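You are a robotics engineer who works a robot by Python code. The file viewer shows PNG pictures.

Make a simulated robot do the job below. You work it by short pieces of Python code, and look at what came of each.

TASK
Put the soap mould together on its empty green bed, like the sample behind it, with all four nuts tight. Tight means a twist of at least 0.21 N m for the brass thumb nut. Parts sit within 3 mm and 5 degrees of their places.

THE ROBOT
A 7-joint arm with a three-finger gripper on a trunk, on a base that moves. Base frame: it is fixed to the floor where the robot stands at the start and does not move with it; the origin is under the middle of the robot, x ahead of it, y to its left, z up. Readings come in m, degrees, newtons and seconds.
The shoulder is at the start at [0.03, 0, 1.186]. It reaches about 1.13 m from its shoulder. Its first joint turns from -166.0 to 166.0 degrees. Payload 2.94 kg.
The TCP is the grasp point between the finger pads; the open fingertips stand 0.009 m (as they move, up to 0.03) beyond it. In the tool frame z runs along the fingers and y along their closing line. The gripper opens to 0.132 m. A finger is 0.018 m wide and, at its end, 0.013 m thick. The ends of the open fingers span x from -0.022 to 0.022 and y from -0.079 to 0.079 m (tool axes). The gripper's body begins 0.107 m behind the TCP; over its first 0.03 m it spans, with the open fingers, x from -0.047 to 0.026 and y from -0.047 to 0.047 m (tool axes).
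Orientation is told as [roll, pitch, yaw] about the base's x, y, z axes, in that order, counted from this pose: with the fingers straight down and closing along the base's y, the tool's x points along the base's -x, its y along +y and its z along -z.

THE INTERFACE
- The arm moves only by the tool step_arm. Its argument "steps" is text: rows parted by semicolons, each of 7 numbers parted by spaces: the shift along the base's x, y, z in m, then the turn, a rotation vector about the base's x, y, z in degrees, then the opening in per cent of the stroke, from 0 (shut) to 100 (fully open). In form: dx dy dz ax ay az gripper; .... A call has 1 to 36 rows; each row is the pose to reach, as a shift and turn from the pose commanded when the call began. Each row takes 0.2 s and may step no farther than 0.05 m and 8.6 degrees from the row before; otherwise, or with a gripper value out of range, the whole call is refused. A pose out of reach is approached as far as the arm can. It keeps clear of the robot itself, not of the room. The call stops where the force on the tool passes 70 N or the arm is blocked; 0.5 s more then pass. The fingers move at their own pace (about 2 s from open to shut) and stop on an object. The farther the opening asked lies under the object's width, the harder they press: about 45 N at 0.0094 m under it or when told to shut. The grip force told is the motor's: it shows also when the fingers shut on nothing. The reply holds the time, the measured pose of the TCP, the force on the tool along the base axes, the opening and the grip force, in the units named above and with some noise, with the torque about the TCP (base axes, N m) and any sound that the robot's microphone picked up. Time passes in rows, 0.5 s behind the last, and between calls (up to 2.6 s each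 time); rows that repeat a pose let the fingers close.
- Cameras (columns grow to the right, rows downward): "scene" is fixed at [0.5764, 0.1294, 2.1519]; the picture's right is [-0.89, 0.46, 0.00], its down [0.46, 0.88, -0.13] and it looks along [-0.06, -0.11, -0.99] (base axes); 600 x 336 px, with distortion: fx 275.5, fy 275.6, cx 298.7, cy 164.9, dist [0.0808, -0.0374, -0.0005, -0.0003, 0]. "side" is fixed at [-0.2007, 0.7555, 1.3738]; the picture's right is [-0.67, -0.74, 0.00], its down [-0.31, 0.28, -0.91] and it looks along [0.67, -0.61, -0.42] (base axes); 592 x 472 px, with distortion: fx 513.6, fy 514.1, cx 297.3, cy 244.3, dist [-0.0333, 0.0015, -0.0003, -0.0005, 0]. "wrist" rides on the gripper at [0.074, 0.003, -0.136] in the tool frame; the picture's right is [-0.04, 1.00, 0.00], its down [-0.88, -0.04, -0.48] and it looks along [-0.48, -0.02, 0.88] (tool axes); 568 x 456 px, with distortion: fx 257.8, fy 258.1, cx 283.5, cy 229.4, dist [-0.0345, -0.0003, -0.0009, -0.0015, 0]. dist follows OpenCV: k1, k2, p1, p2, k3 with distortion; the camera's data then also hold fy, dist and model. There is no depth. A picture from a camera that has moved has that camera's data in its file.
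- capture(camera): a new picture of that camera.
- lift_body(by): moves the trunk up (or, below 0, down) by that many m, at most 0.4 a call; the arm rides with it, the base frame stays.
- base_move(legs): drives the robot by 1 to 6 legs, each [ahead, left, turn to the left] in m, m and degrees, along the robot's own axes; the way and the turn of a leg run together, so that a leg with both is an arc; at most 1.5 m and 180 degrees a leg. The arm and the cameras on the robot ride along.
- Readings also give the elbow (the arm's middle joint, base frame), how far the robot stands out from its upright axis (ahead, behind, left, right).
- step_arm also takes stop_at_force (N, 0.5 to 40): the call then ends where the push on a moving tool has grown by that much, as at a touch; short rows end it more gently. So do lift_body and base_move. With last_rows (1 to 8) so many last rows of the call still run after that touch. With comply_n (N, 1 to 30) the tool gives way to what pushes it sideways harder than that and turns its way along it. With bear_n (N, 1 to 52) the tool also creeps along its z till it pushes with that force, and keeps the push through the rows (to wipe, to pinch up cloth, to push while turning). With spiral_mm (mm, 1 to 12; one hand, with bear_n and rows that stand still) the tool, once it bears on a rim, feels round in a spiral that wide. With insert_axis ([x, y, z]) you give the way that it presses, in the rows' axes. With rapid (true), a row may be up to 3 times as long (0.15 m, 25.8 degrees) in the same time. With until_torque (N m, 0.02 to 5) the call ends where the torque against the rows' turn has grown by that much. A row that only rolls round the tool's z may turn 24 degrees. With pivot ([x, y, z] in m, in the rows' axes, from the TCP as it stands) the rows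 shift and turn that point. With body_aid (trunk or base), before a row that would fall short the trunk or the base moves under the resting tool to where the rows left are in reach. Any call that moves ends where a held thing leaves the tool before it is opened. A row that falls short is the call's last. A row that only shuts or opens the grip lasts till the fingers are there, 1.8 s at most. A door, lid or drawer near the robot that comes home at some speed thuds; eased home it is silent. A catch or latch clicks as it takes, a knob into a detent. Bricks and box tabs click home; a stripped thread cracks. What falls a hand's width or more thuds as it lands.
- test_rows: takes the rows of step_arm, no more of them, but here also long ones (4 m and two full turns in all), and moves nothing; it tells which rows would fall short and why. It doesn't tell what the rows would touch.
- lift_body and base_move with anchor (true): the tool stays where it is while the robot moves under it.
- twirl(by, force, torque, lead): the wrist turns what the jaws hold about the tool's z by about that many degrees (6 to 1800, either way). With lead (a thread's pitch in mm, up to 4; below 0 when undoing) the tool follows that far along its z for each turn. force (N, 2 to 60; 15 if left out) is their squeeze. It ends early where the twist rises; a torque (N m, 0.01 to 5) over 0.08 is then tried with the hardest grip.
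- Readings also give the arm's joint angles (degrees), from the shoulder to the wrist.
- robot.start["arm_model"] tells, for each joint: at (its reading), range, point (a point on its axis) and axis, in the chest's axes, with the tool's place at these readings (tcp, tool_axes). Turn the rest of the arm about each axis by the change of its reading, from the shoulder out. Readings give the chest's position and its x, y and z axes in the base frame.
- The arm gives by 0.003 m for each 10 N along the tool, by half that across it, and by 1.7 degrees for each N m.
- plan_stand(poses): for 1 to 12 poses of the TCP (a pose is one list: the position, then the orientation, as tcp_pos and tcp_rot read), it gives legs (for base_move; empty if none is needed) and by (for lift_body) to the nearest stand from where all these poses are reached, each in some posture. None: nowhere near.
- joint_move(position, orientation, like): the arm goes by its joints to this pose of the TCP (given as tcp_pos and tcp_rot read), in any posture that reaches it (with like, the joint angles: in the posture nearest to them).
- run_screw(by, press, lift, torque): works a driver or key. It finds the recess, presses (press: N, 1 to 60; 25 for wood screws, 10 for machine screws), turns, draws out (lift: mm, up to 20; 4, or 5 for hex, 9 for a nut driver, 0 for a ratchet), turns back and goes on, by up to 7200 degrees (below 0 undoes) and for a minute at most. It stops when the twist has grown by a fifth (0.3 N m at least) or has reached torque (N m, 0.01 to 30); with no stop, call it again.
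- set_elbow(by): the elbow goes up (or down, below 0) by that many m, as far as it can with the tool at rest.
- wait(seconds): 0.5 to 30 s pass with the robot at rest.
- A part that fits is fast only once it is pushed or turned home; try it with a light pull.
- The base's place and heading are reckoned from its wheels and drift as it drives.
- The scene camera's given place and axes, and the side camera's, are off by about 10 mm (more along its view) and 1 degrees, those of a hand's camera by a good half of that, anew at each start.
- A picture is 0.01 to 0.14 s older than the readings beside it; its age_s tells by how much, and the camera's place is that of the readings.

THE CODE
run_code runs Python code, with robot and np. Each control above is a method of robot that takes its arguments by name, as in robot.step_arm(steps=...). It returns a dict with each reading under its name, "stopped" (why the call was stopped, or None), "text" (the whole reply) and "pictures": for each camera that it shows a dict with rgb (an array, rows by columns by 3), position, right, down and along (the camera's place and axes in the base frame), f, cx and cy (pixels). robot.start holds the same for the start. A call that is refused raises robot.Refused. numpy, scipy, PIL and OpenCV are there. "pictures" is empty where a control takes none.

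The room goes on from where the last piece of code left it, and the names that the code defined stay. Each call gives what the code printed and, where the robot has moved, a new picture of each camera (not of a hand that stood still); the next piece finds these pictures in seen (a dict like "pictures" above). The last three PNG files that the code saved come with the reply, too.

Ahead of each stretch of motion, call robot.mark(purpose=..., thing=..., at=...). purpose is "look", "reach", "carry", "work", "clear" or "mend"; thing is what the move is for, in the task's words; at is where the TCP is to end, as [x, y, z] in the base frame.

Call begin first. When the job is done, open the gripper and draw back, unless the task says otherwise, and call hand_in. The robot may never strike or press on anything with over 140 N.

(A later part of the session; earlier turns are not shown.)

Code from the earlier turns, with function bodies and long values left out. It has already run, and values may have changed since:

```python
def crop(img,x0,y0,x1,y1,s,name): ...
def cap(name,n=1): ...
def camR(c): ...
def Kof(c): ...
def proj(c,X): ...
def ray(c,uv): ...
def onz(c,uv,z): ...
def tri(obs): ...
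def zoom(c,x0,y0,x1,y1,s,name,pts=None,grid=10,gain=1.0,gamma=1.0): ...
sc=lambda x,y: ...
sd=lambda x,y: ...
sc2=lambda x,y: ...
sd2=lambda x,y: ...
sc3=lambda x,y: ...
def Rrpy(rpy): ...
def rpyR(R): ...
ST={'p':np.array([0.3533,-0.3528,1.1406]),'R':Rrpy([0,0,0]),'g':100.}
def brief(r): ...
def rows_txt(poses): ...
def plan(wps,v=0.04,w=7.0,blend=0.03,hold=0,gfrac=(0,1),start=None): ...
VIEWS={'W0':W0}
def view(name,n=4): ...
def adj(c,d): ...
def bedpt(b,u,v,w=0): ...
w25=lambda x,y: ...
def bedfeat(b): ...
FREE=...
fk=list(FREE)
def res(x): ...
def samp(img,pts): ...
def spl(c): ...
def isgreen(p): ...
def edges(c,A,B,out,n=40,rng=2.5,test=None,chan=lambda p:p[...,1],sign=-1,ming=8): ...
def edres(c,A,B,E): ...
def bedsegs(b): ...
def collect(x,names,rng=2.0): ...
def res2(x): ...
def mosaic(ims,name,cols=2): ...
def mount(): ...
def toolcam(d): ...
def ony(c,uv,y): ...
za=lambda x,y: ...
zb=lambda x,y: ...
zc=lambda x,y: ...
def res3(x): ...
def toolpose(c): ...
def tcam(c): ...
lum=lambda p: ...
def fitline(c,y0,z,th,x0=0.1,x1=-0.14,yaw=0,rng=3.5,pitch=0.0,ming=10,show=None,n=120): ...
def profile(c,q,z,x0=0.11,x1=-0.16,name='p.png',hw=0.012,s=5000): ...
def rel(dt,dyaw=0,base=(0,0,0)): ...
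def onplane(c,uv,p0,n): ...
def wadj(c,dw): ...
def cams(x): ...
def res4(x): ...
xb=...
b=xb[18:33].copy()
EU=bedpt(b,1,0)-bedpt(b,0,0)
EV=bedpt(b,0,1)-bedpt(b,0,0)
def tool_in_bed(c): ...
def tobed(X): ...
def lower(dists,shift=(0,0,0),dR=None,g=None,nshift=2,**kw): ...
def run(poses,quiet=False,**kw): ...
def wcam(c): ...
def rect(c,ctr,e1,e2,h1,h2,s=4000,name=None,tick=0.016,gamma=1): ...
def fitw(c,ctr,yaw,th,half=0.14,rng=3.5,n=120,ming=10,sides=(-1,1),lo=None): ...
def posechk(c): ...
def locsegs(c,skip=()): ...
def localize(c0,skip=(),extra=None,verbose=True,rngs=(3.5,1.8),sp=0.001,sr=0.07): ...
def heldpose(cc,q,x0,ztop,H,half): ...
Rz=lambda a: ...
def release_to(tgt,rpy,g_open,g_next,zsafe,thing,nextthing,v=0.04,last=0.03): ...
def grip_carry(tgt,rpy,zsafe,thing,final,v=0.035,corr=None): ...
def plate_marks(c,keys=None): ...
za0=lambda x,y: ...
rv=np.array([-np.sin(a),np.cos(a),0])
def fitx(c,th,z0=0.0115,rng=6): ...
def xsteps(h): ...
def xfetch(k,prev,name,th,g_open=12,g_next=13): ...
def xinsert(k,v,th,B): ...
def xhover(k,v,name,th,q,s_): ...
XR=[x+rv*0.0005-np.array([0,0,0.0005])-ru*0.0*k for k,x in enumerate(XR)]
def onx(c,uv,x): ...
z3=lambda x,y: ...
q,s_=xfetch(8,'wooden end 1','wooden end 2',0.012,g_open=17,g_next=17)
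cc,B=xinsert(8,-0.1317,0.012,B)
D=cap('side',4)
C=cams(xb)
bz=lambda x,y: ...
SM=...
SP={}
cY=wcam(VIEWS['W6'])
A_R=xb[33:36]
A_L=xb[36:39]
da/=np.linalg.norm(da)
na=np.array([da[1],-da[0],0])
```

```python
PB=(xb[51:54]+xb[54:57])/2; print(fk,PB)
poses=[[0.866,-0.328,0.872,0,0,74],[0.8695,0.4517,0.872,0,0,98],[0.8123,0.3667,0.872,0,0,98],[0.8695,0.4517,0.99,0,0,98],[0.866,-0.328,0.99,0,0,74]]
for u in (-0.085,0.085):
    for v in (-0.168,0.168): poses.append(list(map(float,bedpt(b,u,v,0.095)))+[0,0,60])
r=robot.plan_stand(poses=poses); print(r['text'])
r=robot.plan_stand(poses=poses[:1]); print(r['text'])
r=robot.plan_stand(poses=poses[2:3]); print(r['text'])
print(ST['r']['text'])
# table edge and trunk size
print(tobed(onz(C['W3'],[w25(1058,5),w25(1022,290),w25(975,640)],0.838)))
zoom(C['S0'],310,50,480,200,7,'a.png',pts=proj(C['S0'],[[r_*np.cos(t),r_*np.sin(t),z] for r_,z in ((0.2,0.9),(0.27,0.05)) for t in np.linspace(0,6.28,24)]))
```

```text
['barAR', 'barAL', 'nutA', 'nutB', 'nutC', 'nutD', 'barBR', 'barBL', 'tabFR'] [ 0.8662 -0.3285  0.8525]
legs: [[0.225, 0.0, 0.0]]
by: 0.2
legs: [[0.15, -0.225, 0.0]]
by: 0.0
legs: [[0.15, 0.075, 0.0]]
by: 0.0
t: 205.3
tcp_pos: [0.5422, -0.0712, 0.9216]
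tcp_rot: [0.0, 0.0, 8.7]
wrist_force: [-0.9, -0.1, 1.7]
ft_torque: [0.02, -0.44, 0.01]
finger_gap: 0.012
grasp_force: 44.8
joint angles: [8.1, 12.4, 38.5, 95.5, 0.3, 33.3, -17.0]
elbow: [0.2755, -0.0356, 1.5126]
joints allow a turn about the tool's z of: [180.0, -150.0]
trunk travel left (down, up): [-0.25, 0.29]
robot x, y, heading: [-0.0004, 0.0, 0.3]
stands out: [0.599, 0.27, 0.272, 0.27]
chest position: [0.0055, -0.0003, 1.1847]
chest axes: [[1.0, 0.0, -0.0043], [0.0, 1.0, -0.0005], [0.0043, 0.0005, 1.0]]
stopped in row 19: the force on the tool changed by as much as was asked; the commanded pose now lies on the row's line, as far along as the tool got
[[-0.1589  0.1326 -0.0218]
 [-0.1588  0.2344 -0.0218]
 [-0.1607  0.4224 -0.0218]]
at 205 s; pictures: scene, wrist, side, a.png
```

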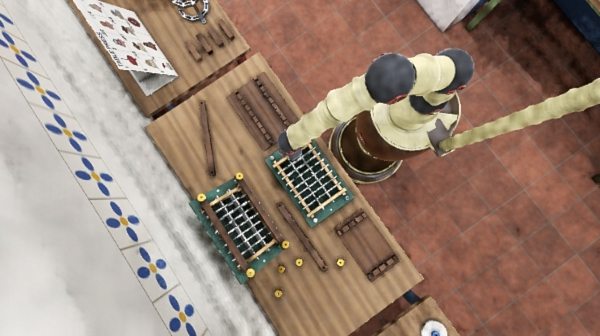

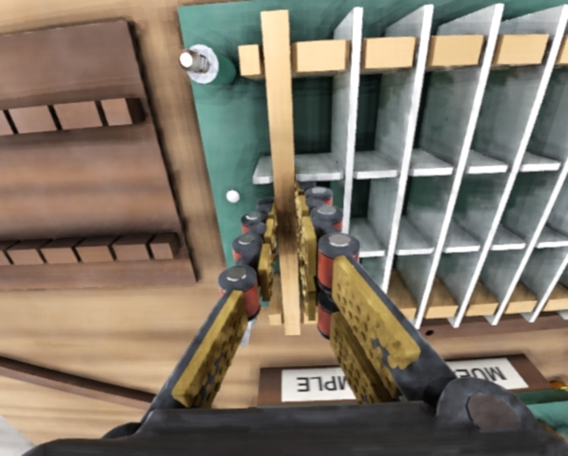

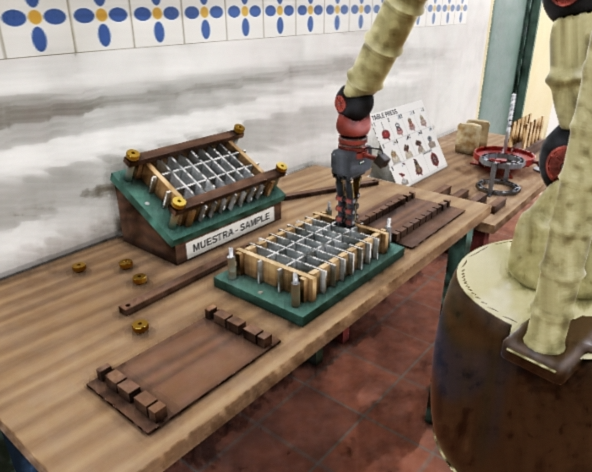

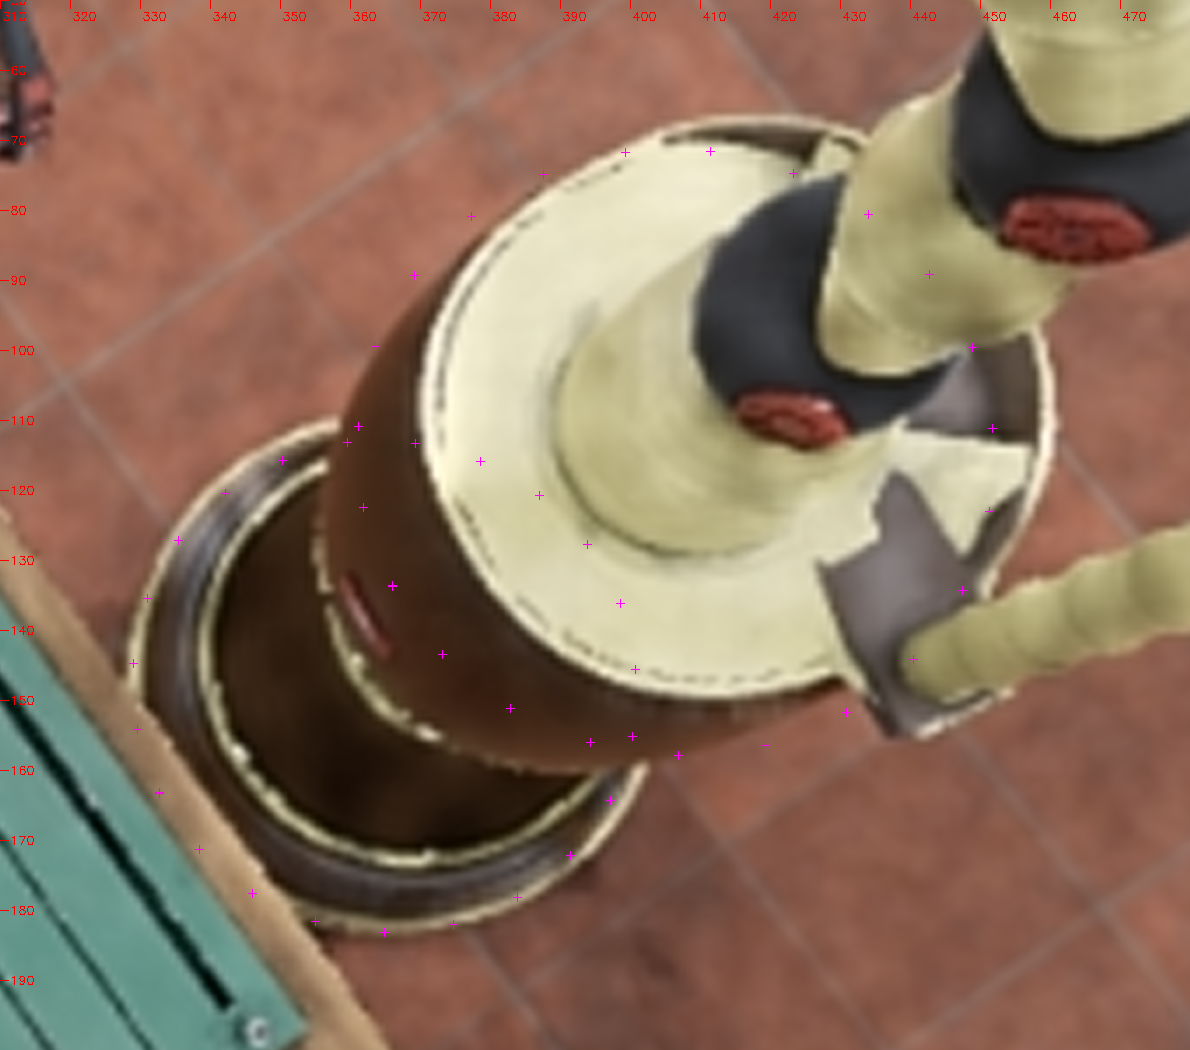

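```python
def tst(p,rpy):
    p0=ST['p']; rows=[(np.array([p0[0],p0[1],1.0]),ST['R'],20),(np.array([p[0],p[1],1.0]),Rrpy(rpy),20),(np.array(p),Rrpy(rpy),20)]
    return robot.test_rows(steps=rows_txt(rows))['text']
for d in (0.76,0.78,0.80,0.82,0.84,0.86):
    a=np.radians(-22); print(d,tst([0.03+d*np.cos(a),d*np.sin(a),0.872],[0,0,74]).replace('\n',' ')[:400])
```

```text
0.76 every row is in reach
0.78 every row is in reach
0.8 every row is in reach
0.82 every row is in reach
0.84 every row is in reach
0.86 every row is in reach
at 205 s; pictures: scene, wrist, side
```

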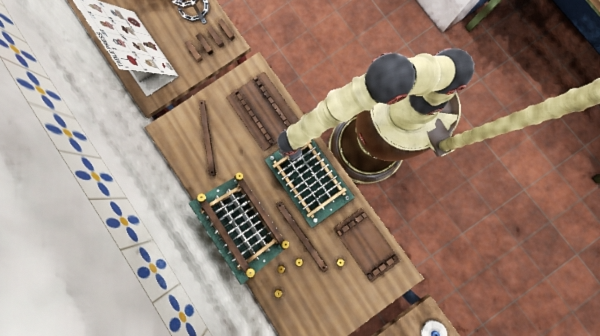

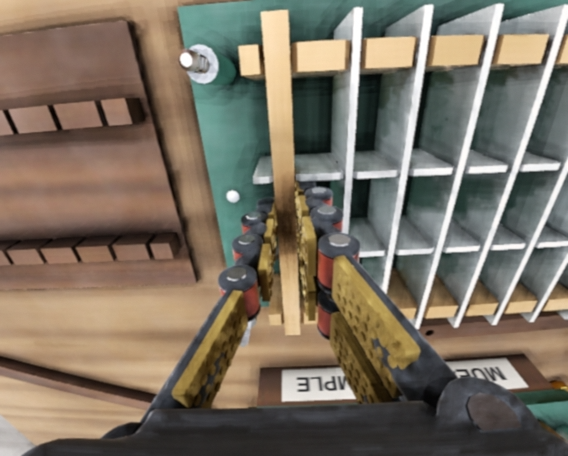

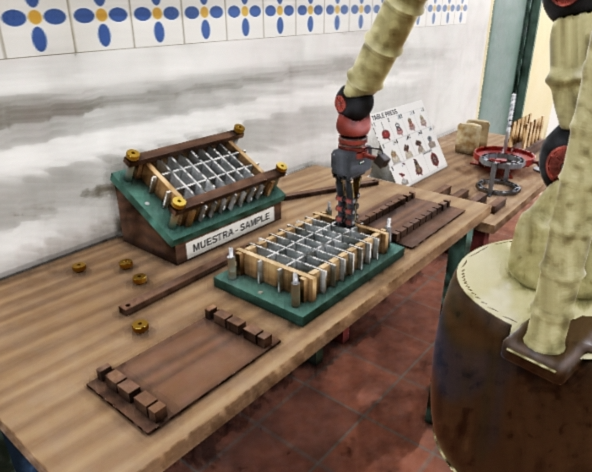

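```python
for d in (0.87,0.88,0.90):
    a=np.radians(-22); print(d,tst([0.03+d*np.cos(a),d*np.sin(a),0.872],[0,0,74]).replace('\n',' ')[:600])
sh=np.array([0.105,0.06,0])
for u,v in ((-0.085,0.168),(-0.085,0),(-0.085,-0.168)):
    for yw in (-60,0,60,98,150,200):
        print(u,v,yw,tst(bedpt(b,u,v,0.09)-sh,[0,0,yw]).replace('\n',' ')[:200])
```

```text
0.87 would fall short: row 2 (row 2: the arm is stretched; short by 0.005 m and 1.0 degrees; the last pose is in reach with the trunk moved by -0.05 m; with body_aid the robot looks for a place from which the rows are in reach)
0.88 would fall short: row 2, 3 (row 2: the arm is stretched; short by 0.016 m and 3.0 degrees; no clear posture reaches the last pose from here; it does with the base 0.1 m ahead and 0.0 to the left; it does with the tool turned by [-8.0, -29.0, 0.0] degrees about the base axes; with body_aid the robot looks for a place from which the rows are in reach)
0.9 would fall short: row 2, 3 (row 2: the arm is stretched; short by 0.036 m and 5.0 degrees; no clear posture reaches the last pose from here; it does with the base 0.2 m ahead and 0.0 to the left; it does with the tool turned by [-8.0, -29.0, 0.0] degrees about the base axes; with body_aid the robot looks for a place from which the rows are in reach)
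-0.085 0.168 -60 every row is in reach
-0.085 0.168 0 every row is in reach
-0.085 0.168 60 every row is in reach
-0.085 0.168 98 every row is in reach
-0.085 0.168 150 every row is in reach
-0.085 0.168 200 would fall short: row 2, 3 (row 2: joint 7 at its end (1 is at the shoulder); short by 0.025 m and 12.0 degrees; another posture of the arm reaches the last pose; with body_aid the robot looks for a p
-0.085 0 -60 every row is in reach
-0.085 0 0 every row is in reach
-0.085 0 60 every row is in reach
-0.085 0 98 every row is in reach
-0.085 0 150 every row is in reach
-0.085 0 200 every row is in reach
-0.085 -0.168 -60 every row is in reach
-0.085 -0.168 0 every row is in reach
-0.085 -0.168 60 every row is in reach
-0.085 -0.168 98 every row is in reach
-0.085 -0.168 150 would fall short: row 2, 3 (row 2: joint 7 at its end (1 is at the shoulder); short by 0.007 m and 5.0 degrees; the last pose is in reach with the trunk moved by 0.1 m; with body_aid the robot looks f
-0.085 -0.168 200 every row is in reach
at 205 s; pictures: scene, wrist, side
```

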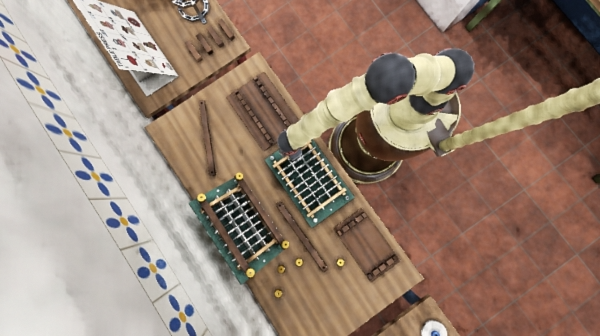

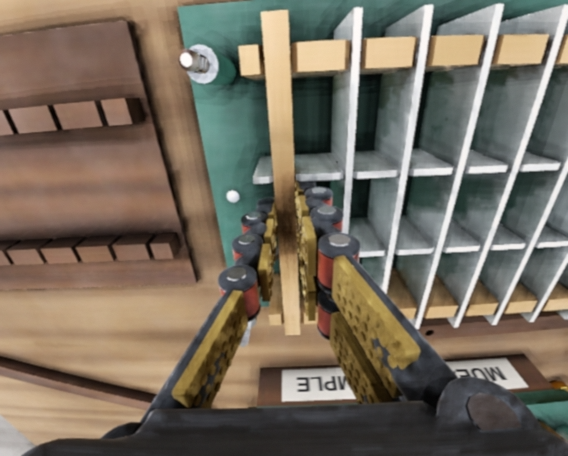

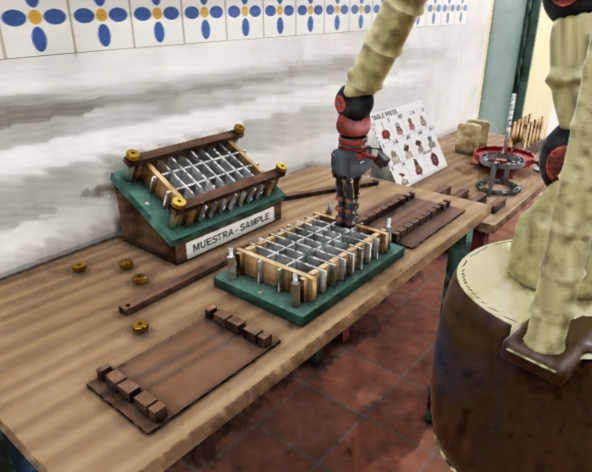

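```python
p0=ST['p'].copy()
robot.mark(purpose='clear',thing='wooden end 2',at=[p0[0],p0[1],1.0])
r=run([(p0,ST['R'],17)],quiet=True); print(r['finger_gap'],r['wrist_force'])
r=run(plan([([p0[0],p0[1],1.0],None,17)],v=0.035))
c=view('B0'); posechk(c); cc=localize(c,extra=plate_marks,verbose=False); pb0,Rb0=tool_in_bed(cc); print(pb0,rpyR(Rb0))
rect(cc,bedpt(b,0,0,0.05),EV,EU,0.2,0.13,s=3200,name='b.png')
robot.mark(purpose='reach',thing='first clamp bar',at=[0.866,-0.3285,0.872])
r=robot.base_move(legs=[[0.105,0.06,0]]); print(r['text']); ST['r']=r
```

```text
0.0217 [-0.4, 0.2, 0.2]
t=207.8 tcp_pos=[0.5414, -0.0717, 1.0006] tcp_rot=[0.0, -0.1, 8.9] wrist_force=[0.5, -0.1, 0.0] ft_torque=[0.01, -0.06, 0.01] finger_gap=0.0217 grasp_force=0.0 stopped=None
   | joints allow a turn about the tool's z of: [180.0, -150.0]
cam-pose [ 0.54   -0.0709  1.001 ] [ 0.1355 -0.0594  8.7526] off [-2.4315  1.2827  0.9684] [-1.0552  0.5084  0.6   ]
[ 0.5404 -0.0698  1.0014] [ 0.0549 -0.019   8.8551]
t: 209.9
tcp_pos: [0.6468, -0.0123, 1.0012]
tcp_rot: [0.1, -0.1, 8.7]
wrist_force: [0.1, -0.4, 0.4]
ft_torque: [-0.02, -0.03, 0.0]
finger_gap: 0.0217
grasp_force: 0.0
joint angles: [8.1, 6.5, 34.3, 97.0, 0.2, 42.0, -17.0]
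elbow: [0.3366, 0.0305, 1.5518]
trunk travel left (down, up): [-0.25, 0.29]
robot x, y, heading: [0.1081, 0.0602, -0.1]
stands out: [0.599, 0.298, 0.272, 0.27]
chest position: [0.1105, 0.0608, 1.1839]
chest axes: [[1.0, -0.0013, -0.0041], [0.0013, 1.0, -0.0004], [0.0041, 0.0004, 1.0]]
at 210 s; pictures: scene, wrist, side, b.png
```

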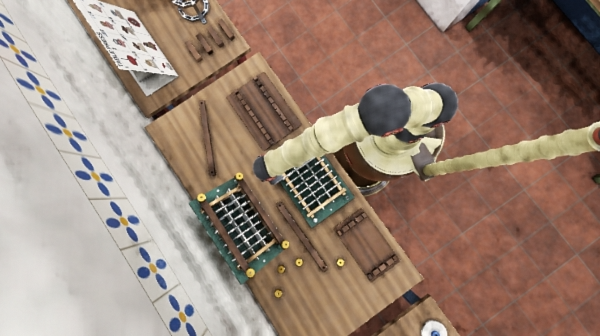

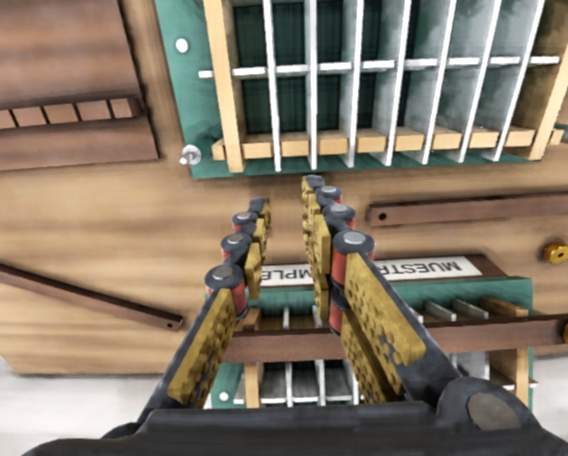

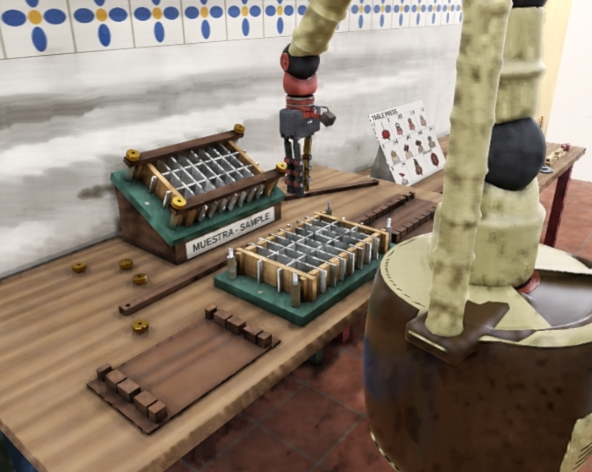

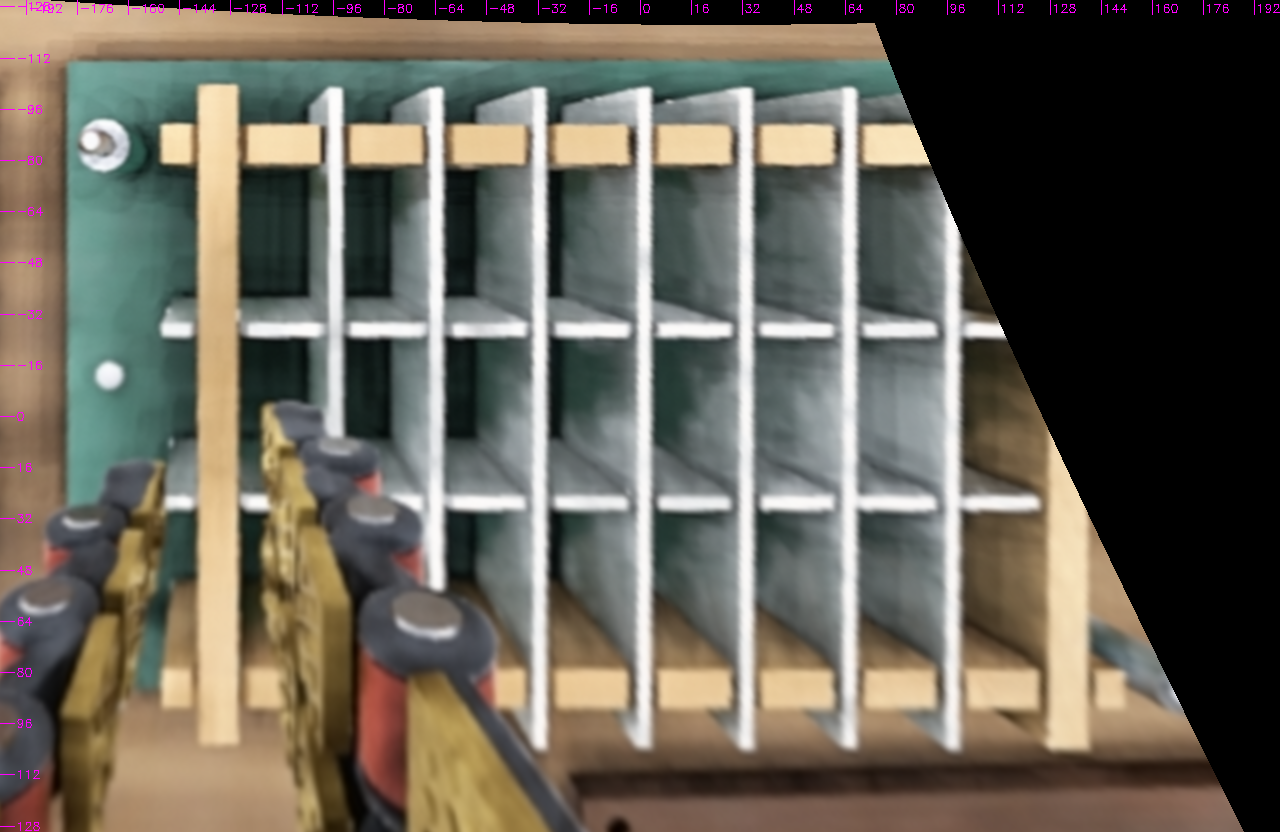

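```python
ST['p']=ST['p']+np.array([0.1052,0.0612,0]); ST['R']=Rz(0.07)@ST['R']
XV=[(-0.1318,0.012)]+[(0.0004+0.032*j,0.004) for j in range(-3,4)]+[(0.1326,0.012)]
def cross_marks(c):
    S=[]; cp=tobed(c['position'])[0]
    for v,w in XV:
        for sg in (-1,1):
            if (cp[1]-v)*sg<w/2+0.002:
                for u0,u1 in ((-0.075,-0.033),(-0.021,0.021),(0.033,0.075)):
                    S.append(('x',bedpt(b,u0,v+sg*w/2,0.05),bedpt(b,u1,v+sg*w/2,0.05),sg*EV,8,dict(chan=lum,ming=8),0.25,0.35))
    return S
allmarks=lambda c:plate_marks(c)+cross_marks(c)
c=view('B1'); posechk(c); cc=localize(c,extra=allmarks,rngs=(4,2.5,1.8),sp=0.003,sr=0.15)
print(tool_in_bed(cc)[0],rpyR(tool_in_bed(cc)[1]))
rect(cc,bedpt(b,0,0,0.05),EV,EU,0.2,0.13,s=3200,name='b.png')
print(tri([(cc,np.array([169.5,325.0])),(C['S0'],FREE['barBL'][0][1]),(C['W0'],FREE['barBL'][1][1])]))
```

```text
cam-pose [ 0.6461 -0.0098  1.0024] [ 0.1167 -0.0961  8.694 ] off [-1.53    1.1766  2.4168] [-0.8552 -1.2916  1.2   ]
loc d [ 0.42  0.58 -1.24] [-0.249  0.191  0.168] ov:43/0.12 ou:51/0.06 g3t:6/-0.15 g3t:6/-0.25 g3t:6/-0.33 g3t:6/-0.09 g3t:6/-0.08 g3t:6/-0.28 g3t:6/-0.25 g3t:6/-0.32 g2t:6/-0.47 g2t:6/-0.25 g2t:6/-0.35 g2t:6/-0.28 g2t:6/-0.15 g2t:6/-0.01 g2t:6/0.01 g2t:6/-0.07 x:6/-0.06 x:8/-0.13 x:6/0.11 x:8/0.14 x:6/0.34 x:8/0.16 x:5/0.20 x:8/0.08 x:5/-0.52 x:8/-0.41 x:5/0.26 x:8/0.00 x:5/0.12 x:8/0.01 x:5/0.03 x:8/0.10 x:3/0.71
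[ 0.6461 -0.0096  1.0009] [-0.1001  0.1311  8.8618]
(array([ 0.9133, -0.1665,  0.8517]), [array([-1.1,  0.2]), array([0. , 0.3]), array([ 0. , -0.2])])
at 210 s; pictures: b.png
```

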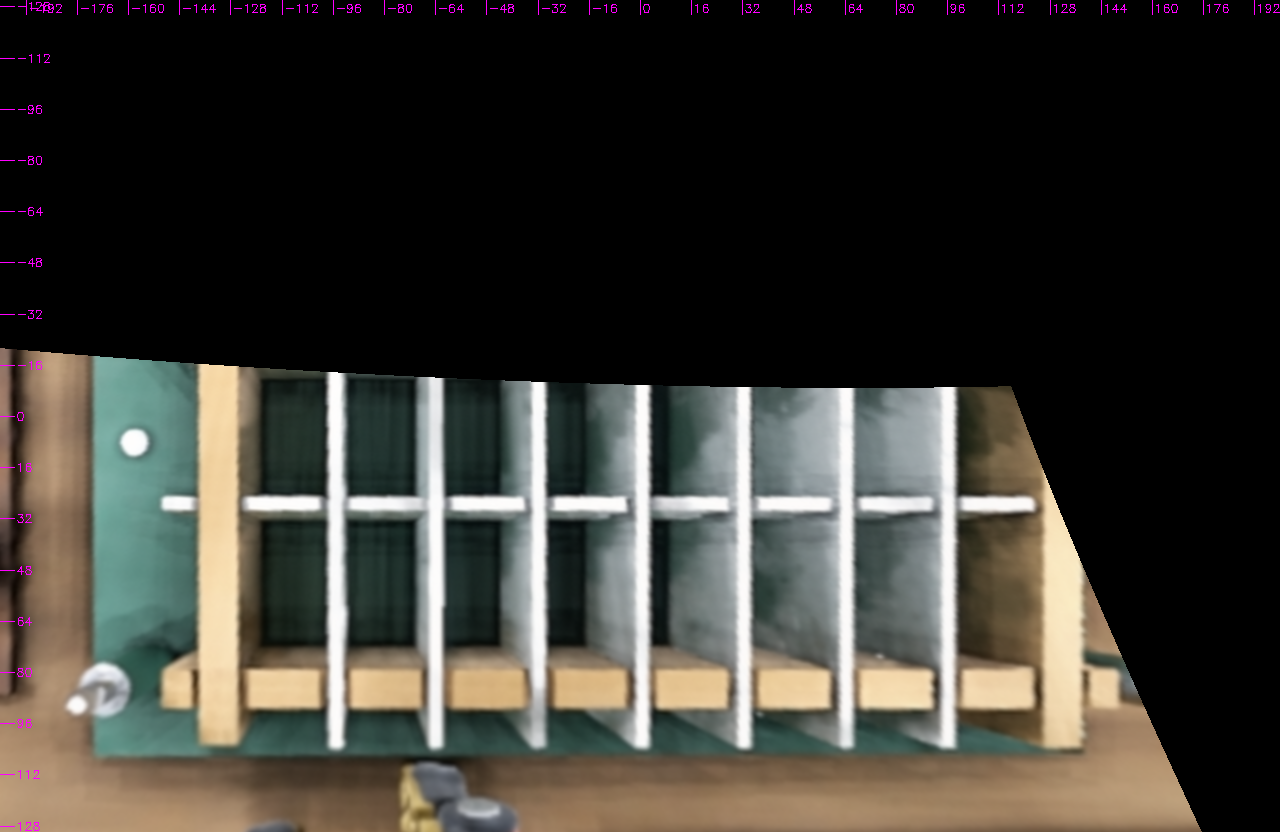

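```python
OFF=np.array([-0.001,0.0005,0.001])
PB=np.array([0.8665,-0.3283,0.8515])
t=PB+[0,0,0.05]-OFF
r=run(plan([([0.70,-0.23,1.0],[0,0,45],25),([t[0],t[1],0.96],[0,0,74.0],30),(t,None,30)],hold=1,blend=0.08,v=0.04))
c=view('B2'); posechk(c)
def barpose(c,z,y0=0.0,xh=-0.168,name='a.png'):
    tc=tcam(c); im=rect(tc,[-0.04,y0,z],[-1,0,0],[0,1,0],0.16,0.03,s=4500,tick=0.01,name=name); return im
barpose(c,0.05)
zoom(c,200,0,400,410,3,'b.png',grid=20)
```

```text
t=213.9 tcp_pos=[0.8665, -0.3305, 0.9014] tcp_rot=[0.0, -0.2, 74.1] wrist_force=[0.1, 0.1, 0.2] ft_torque=[0.02, 0.0, -0.01] finger_gap=0.0393 grasp_force=0.1 stopped=None
   | joints allow a turn about the tool's z of: [270.0, -70.0]
cam-pose [ 0.8665 -0.3285  0.9004] [-0.0263 -0.2204 74.1453] off [-1.034   0.29   -0.1144] [-1.  -1.7  0.9]
at 214 s; pictures: scene, wrist, side, a.png, b.png
```

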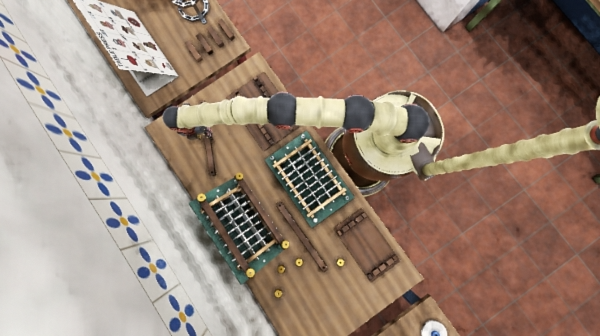

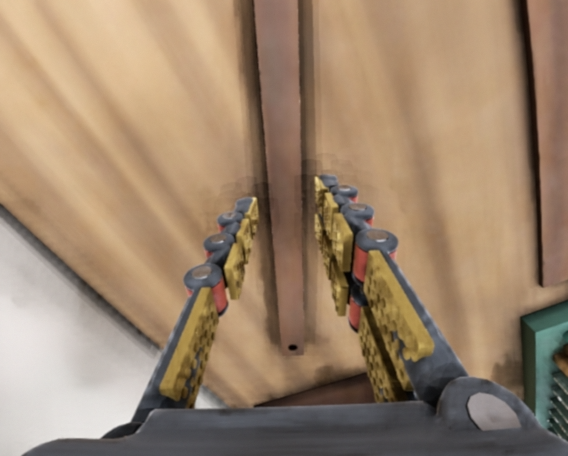

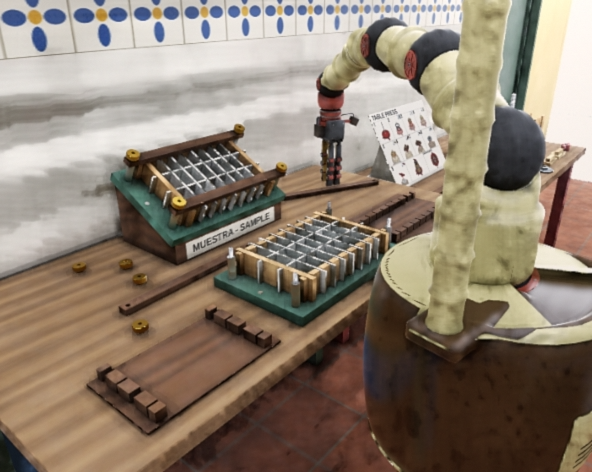

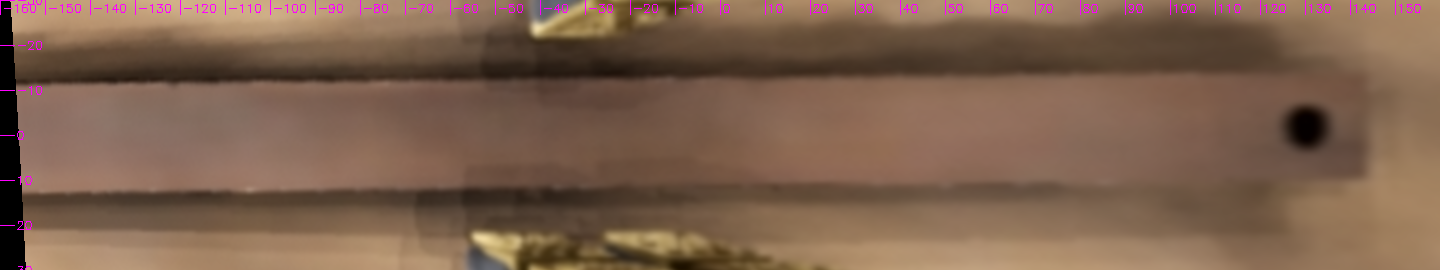

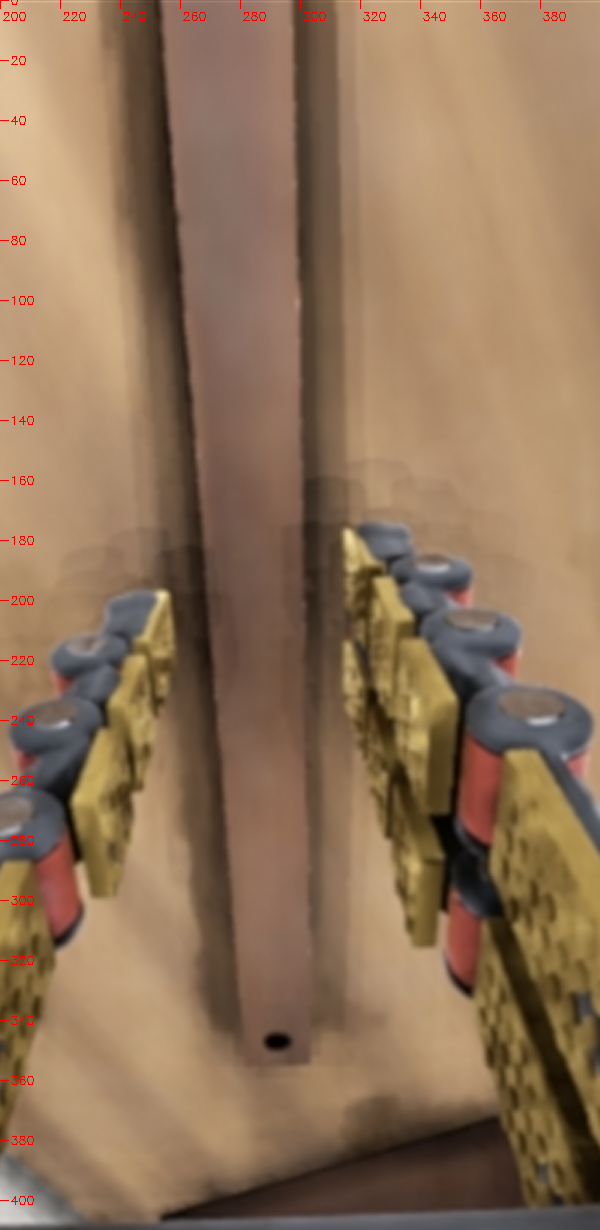

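```python
sh=ST['R']@np.array([-0.0015,-0.0003,0])
r=lower([0.005,0.010,0.015,0.020,0.024,0.027,0.0295,0.0295],shift=sh,dR=Rz(-0.3),stop_at_force=6)
r=run([(ST['p'].copy(),ST['R'],0)]*2)
c=view('B3'); posechk(c)
barpose(c,0.02)
D=cap('side',4); zoom(D,280,150,400,215,10,'c.png')
```

```text
t=215.7 tcp_pos=[0.8671, -0.327, 0.8726] tcp_rot=[0.2, -0.1, 73.5] wrist_force=[-0.4, 0.1, 0.2] ft_torque=[-0.03, -0.03, 0.02] finger_gap=0.0393 grasp_force=0.1 stopped=None
   | joints allow a turn about the tool's z of: [270.0, -70.0]
t=217.4 tcp_pos=[0.8671, -0.3273, 0.8724] tcp_rot=[0.3, -0.2, 73.5] wrist_force=[-0.5, -0.4, -0.1] ft_torque=[-0.04, 0.01, 0.0] finger_gap=0.024 grasp_force=44.7 stopped=None
   | mean force: [0.06, -0.14, 0.12]
   | joints allow a turn about the tool's z of: [270.0, -70.0]
cam-pose [ 0.8671 -0.3267  0.8717] [ 0.2142 -0.3046 73.6129] off [-1.0768  0.7615  0.6808] [-1.1018  0.1408  1.4   ]
at 217 s; pictures: scene, wrist, side, a.png, c.png
```

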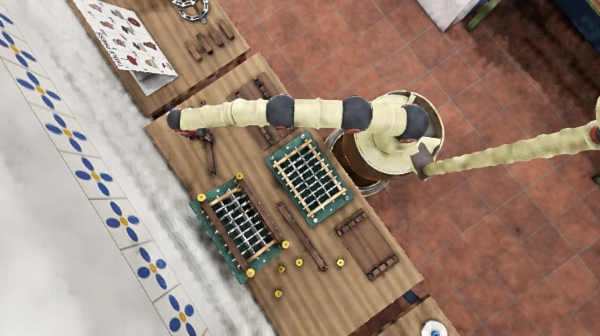

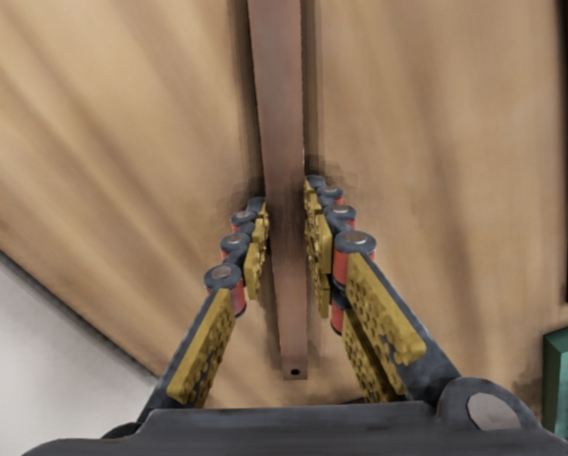

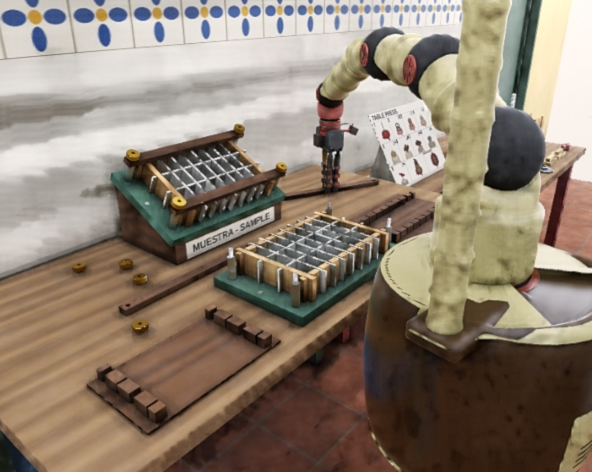

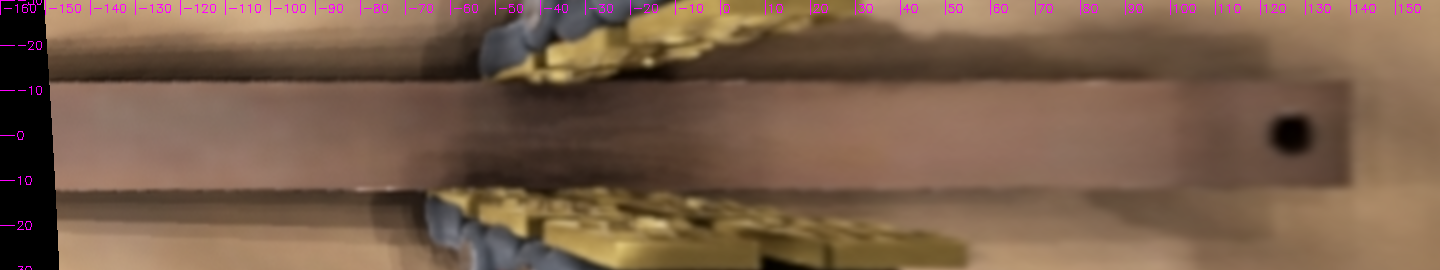

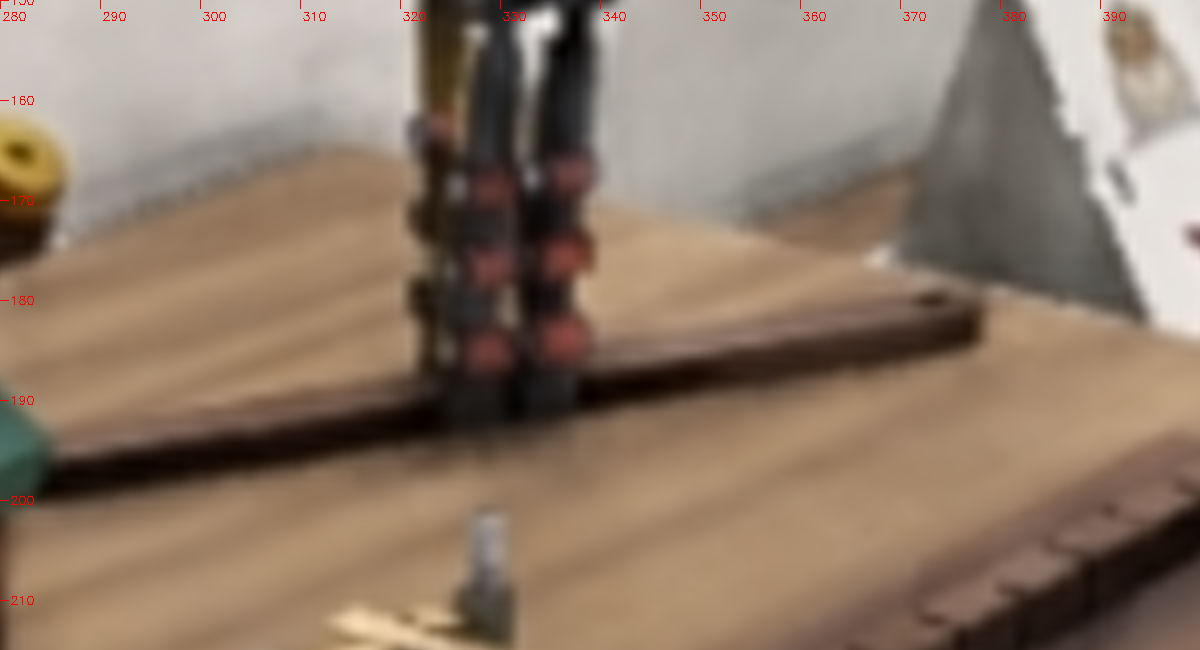

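```python
p0=ST['p'].copy(); OFF=np.array([-0.0012,0.001,0.001])
t=bedpt(b,0.085,-0.0005,0.109)-OFF; m=bedpt(b,0.085,-0.38,0.13)
robot.mark(purpose='carry',thing='first clamp bar',at=bedpt(b,0.085,0,0.083).tolist())
r=run(plan([([p0[0]-0.01,p0[1],0.985],None,0),(m,[-0.1,-0.2,98.6],0),([t[0],t[1],0.99],None,0),(t,None,0)],hold=1,blend=0.07,v=0.035))
c=view('B4'); posechk(c)
barpose(c,0.0212)
cc=localize(c,extra=allmarks,skip=('g3',),verbose=False); p,R=tool_in_bed(cc); print(tobed(p)*1e3,rpyR(R))
D=cap('side',6); zoom(D,205,170,415,335,6,'c.png')
zoom(c,200,200,400,420,5,'b.png',grid=20)
```

```text
t=223.0 tcp_pos=[0.6059, 0.0715, 0.9692] tcp_rot=[-0.1, -0.4, 98.7] wrist_force=[0.0, 0.6, -0.8] ft_torque=[0.02, -0.01, 0.01] finger_gap=0.024 grasp_force=44.8 stopped=None
   | joints allow a turn about the tool's z of: [270.0, -70.0]
cam-pose [0.6055 0.071  0.969 ] [-0.0479 -0.2603 98.6031] off [-0.8438 -1.5003  1.2551] [-0.4213 -0.9828  1.4165]
[[ 84.2608  -0.8652 109.1524]] [-0.0578 -0.2975 98.8754]
at 223 s; pictures: scene, wrist, side, a.png, c.png, b.png
```

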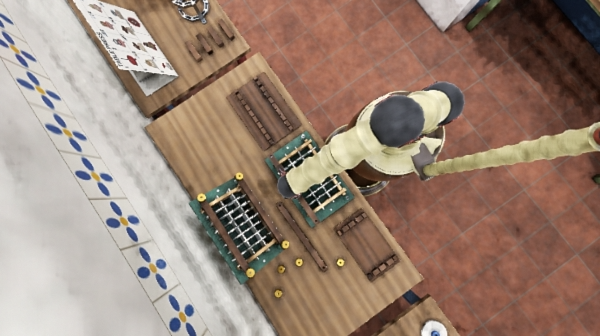

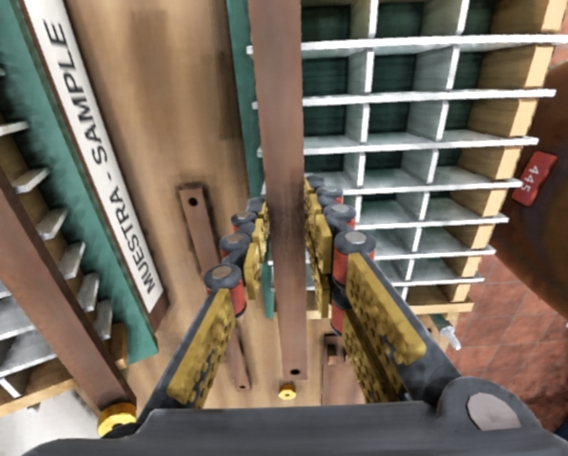

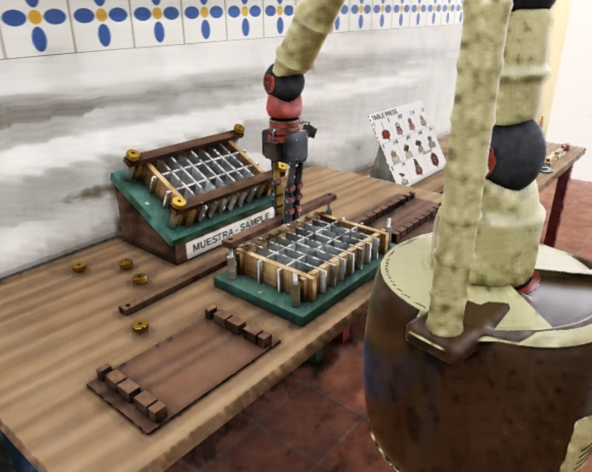

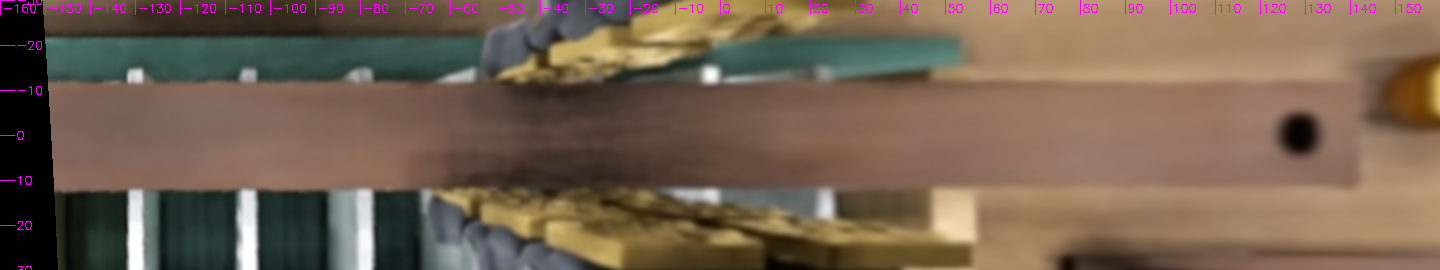

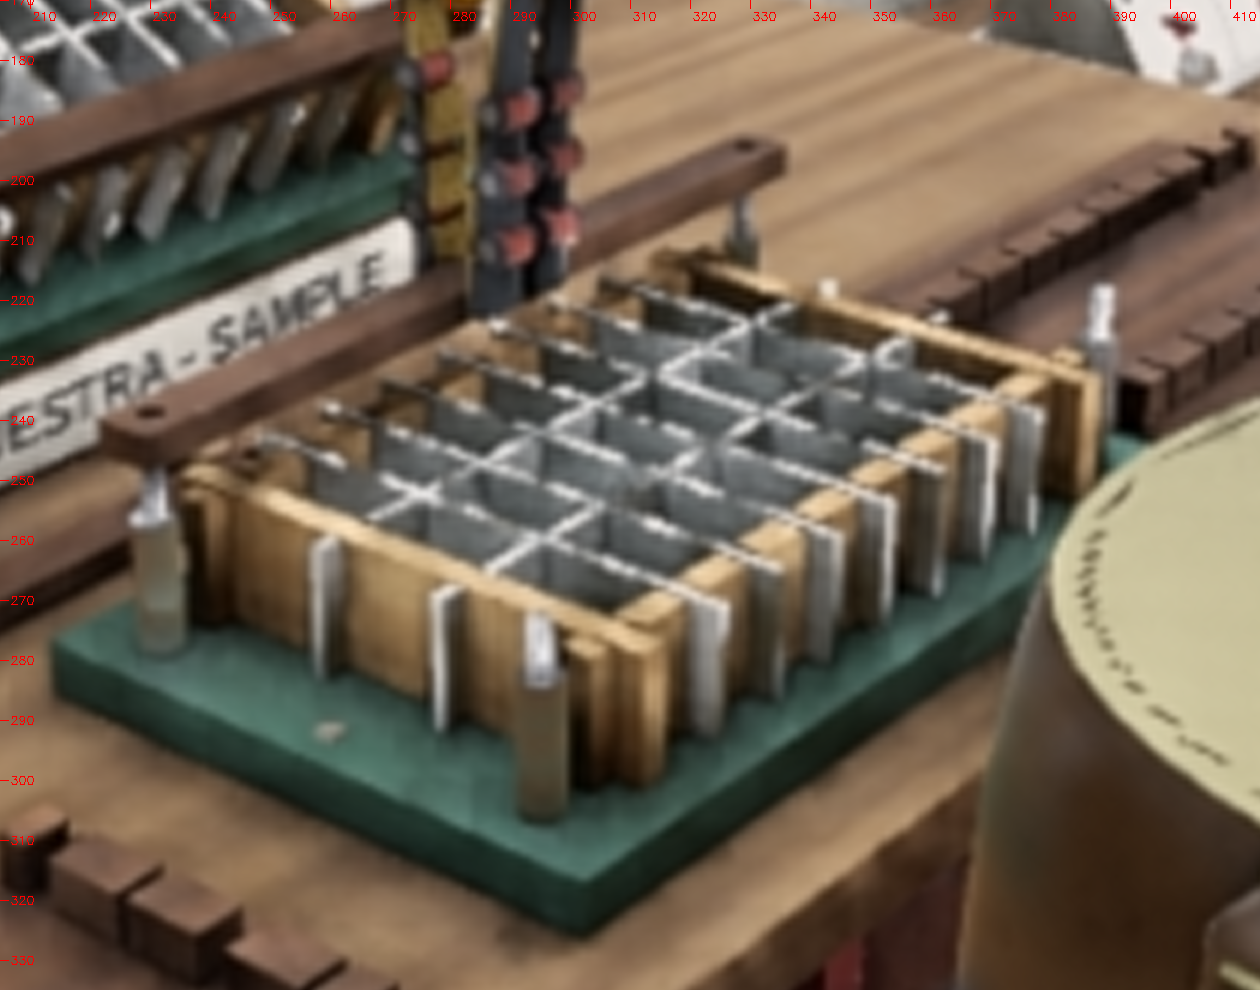

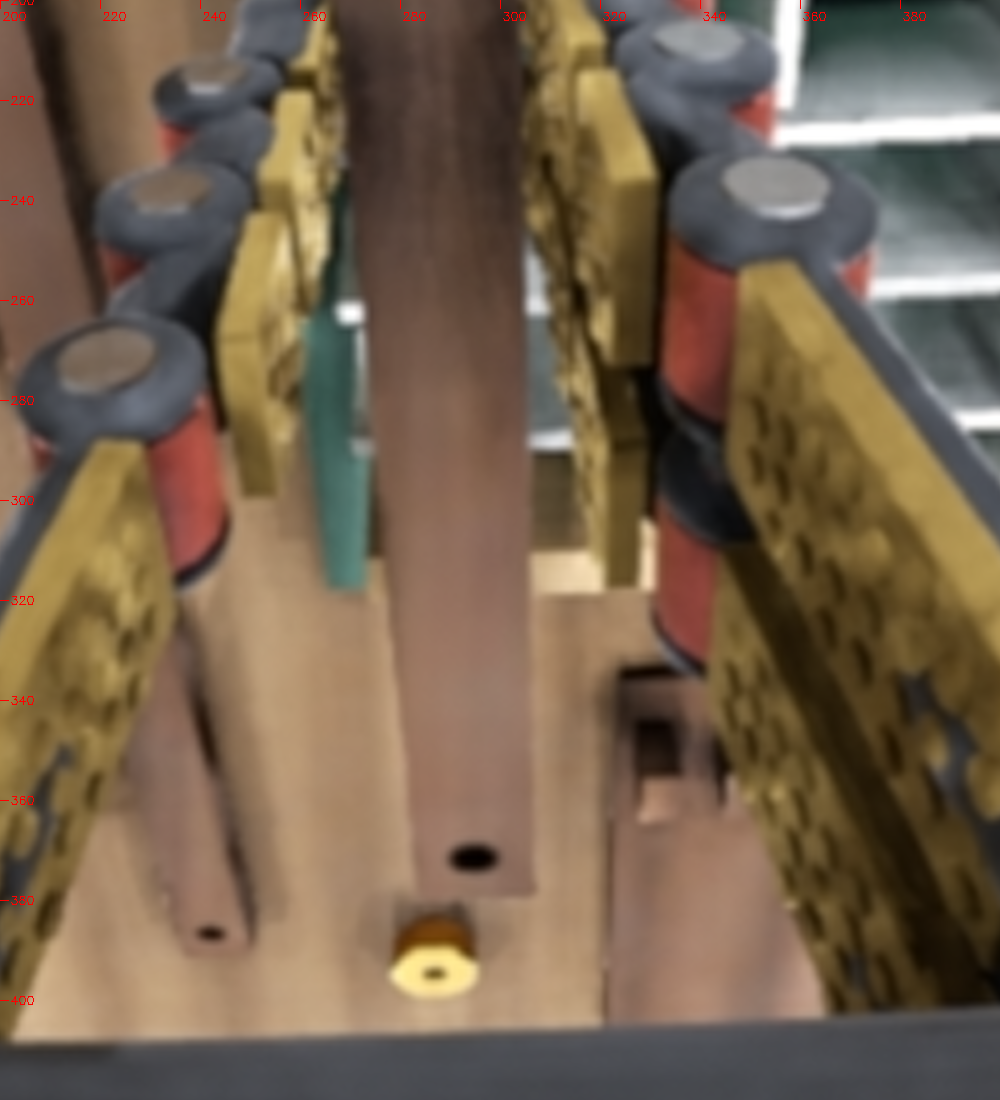

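```python
def blob(c,uv,r=5,dark=True,frac=0.5):
    im=lum(c['f32']); s=8; uv=np.array(uv,float)
    for it in range(3):
        g=np.arange(-r,r+1e-6,1/s); X,Y=np.meshgrid(uv[0]+g,uv[1]+g); v=lum(samp(spl(c),np.stack([X,Y],-1)))
        if not dark: v=-v
        m=(X-uv[0])**2+(Y-uv[1])**2<=r*r; ring=m&((X-uv[0])**2+(Y-uv[1])**2>(0.8*r)**2)
        lo=v[m].min(); hi=np.percentile(v[ring],30); w=np.clip(lo+frac*(hi-lo)+0.15*(hi-lo)-v,0,0.3*(hi-lo))*m
        uv=np.array([(w*X).sum(),(w*Y).sum()])/w.sum()
    return uv
Dd=adj(D,xb[12:18])
hl=blob(D,(230,238.67),3.5); hr=blob(D,(329.17,194.33),2.8); hw=blob(c,(294.6,371.6),7); print(hl,hr,hw)
X,e=tri([(cc,hw),(Dd,hl)]); print(tobed(X)*1e3,e)
p,R=tool_in_bed(cc); print('in tool',R.T@(X-p)*1e3)
# side camera's local error, from the stud tips and shoulders
for nm,(u,v) in dict(FL=(0.085,0.168),FR=(0.085,-0.168),NL=(-0.085,0.168),NR=(-0.085,-0.168)).items(): print(nm,proj(Dd,[bedpt(b,u,v,0.07),bedpt(b,u,v,0.05),bedpt(b,u,v,0.088)]).round(2).tolist())
D0c=C['D0']
mosaic([zoom(D0c,218,238,242,268,20,None,pts=proj(D0c,[bedpt(b,0.085,0.168,h) for h in (0.05,0.07)])),zoom(D0c,316,192,340,222,20,None,pts=proj(D0c,[bedpt(b,0.085,-0.168,h) for h in (0.05,0.07)])),
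zoom(Dd,218,232,242,262,20,None,pts=proj(Dd,[bedpt(b,0.085,0.168,h) for h in (0.05,0.07,0.088)])),zoom(Dd,316,186,340,216,20,None,pts=proj(Dd,[bedpt(b,0.085,-0.168,h) for h in (0.05,0.07,0.088)]))],'a.png')
print(tobed(p+np.array([[-0.1686,-0.0004,0.0212],[0.1674,0.0004,0.020]])@R.T)*1e3)
```

```text
[230.0191 238.7321] [329.0679 194.2607] [294.7384 371.5983]
[[ 83.8882 167.6611  88.955 ]] [array([ 0., -0.]), array([-0., -0.])]
in tool [-168.4193   -0.2196   21.0723]
FL [[230.05, 247.19], [230.61, 256.06], [229.53, 239.07]]
FR [[328.66, 201.62], [328.47, 209.17], [328.84, 194.74]]
NL [[294.99, 272.71], [295.02, 282.27], [294.96, 263.95]]
NR [[388.73, 218.25], [388.08, 226.3], [389.32, 210.91]]
[[  84.0681  167.843    88.8284]
 [  84.49   -168.1593   88.2831]]
at 223 s; pictures: a.png
```

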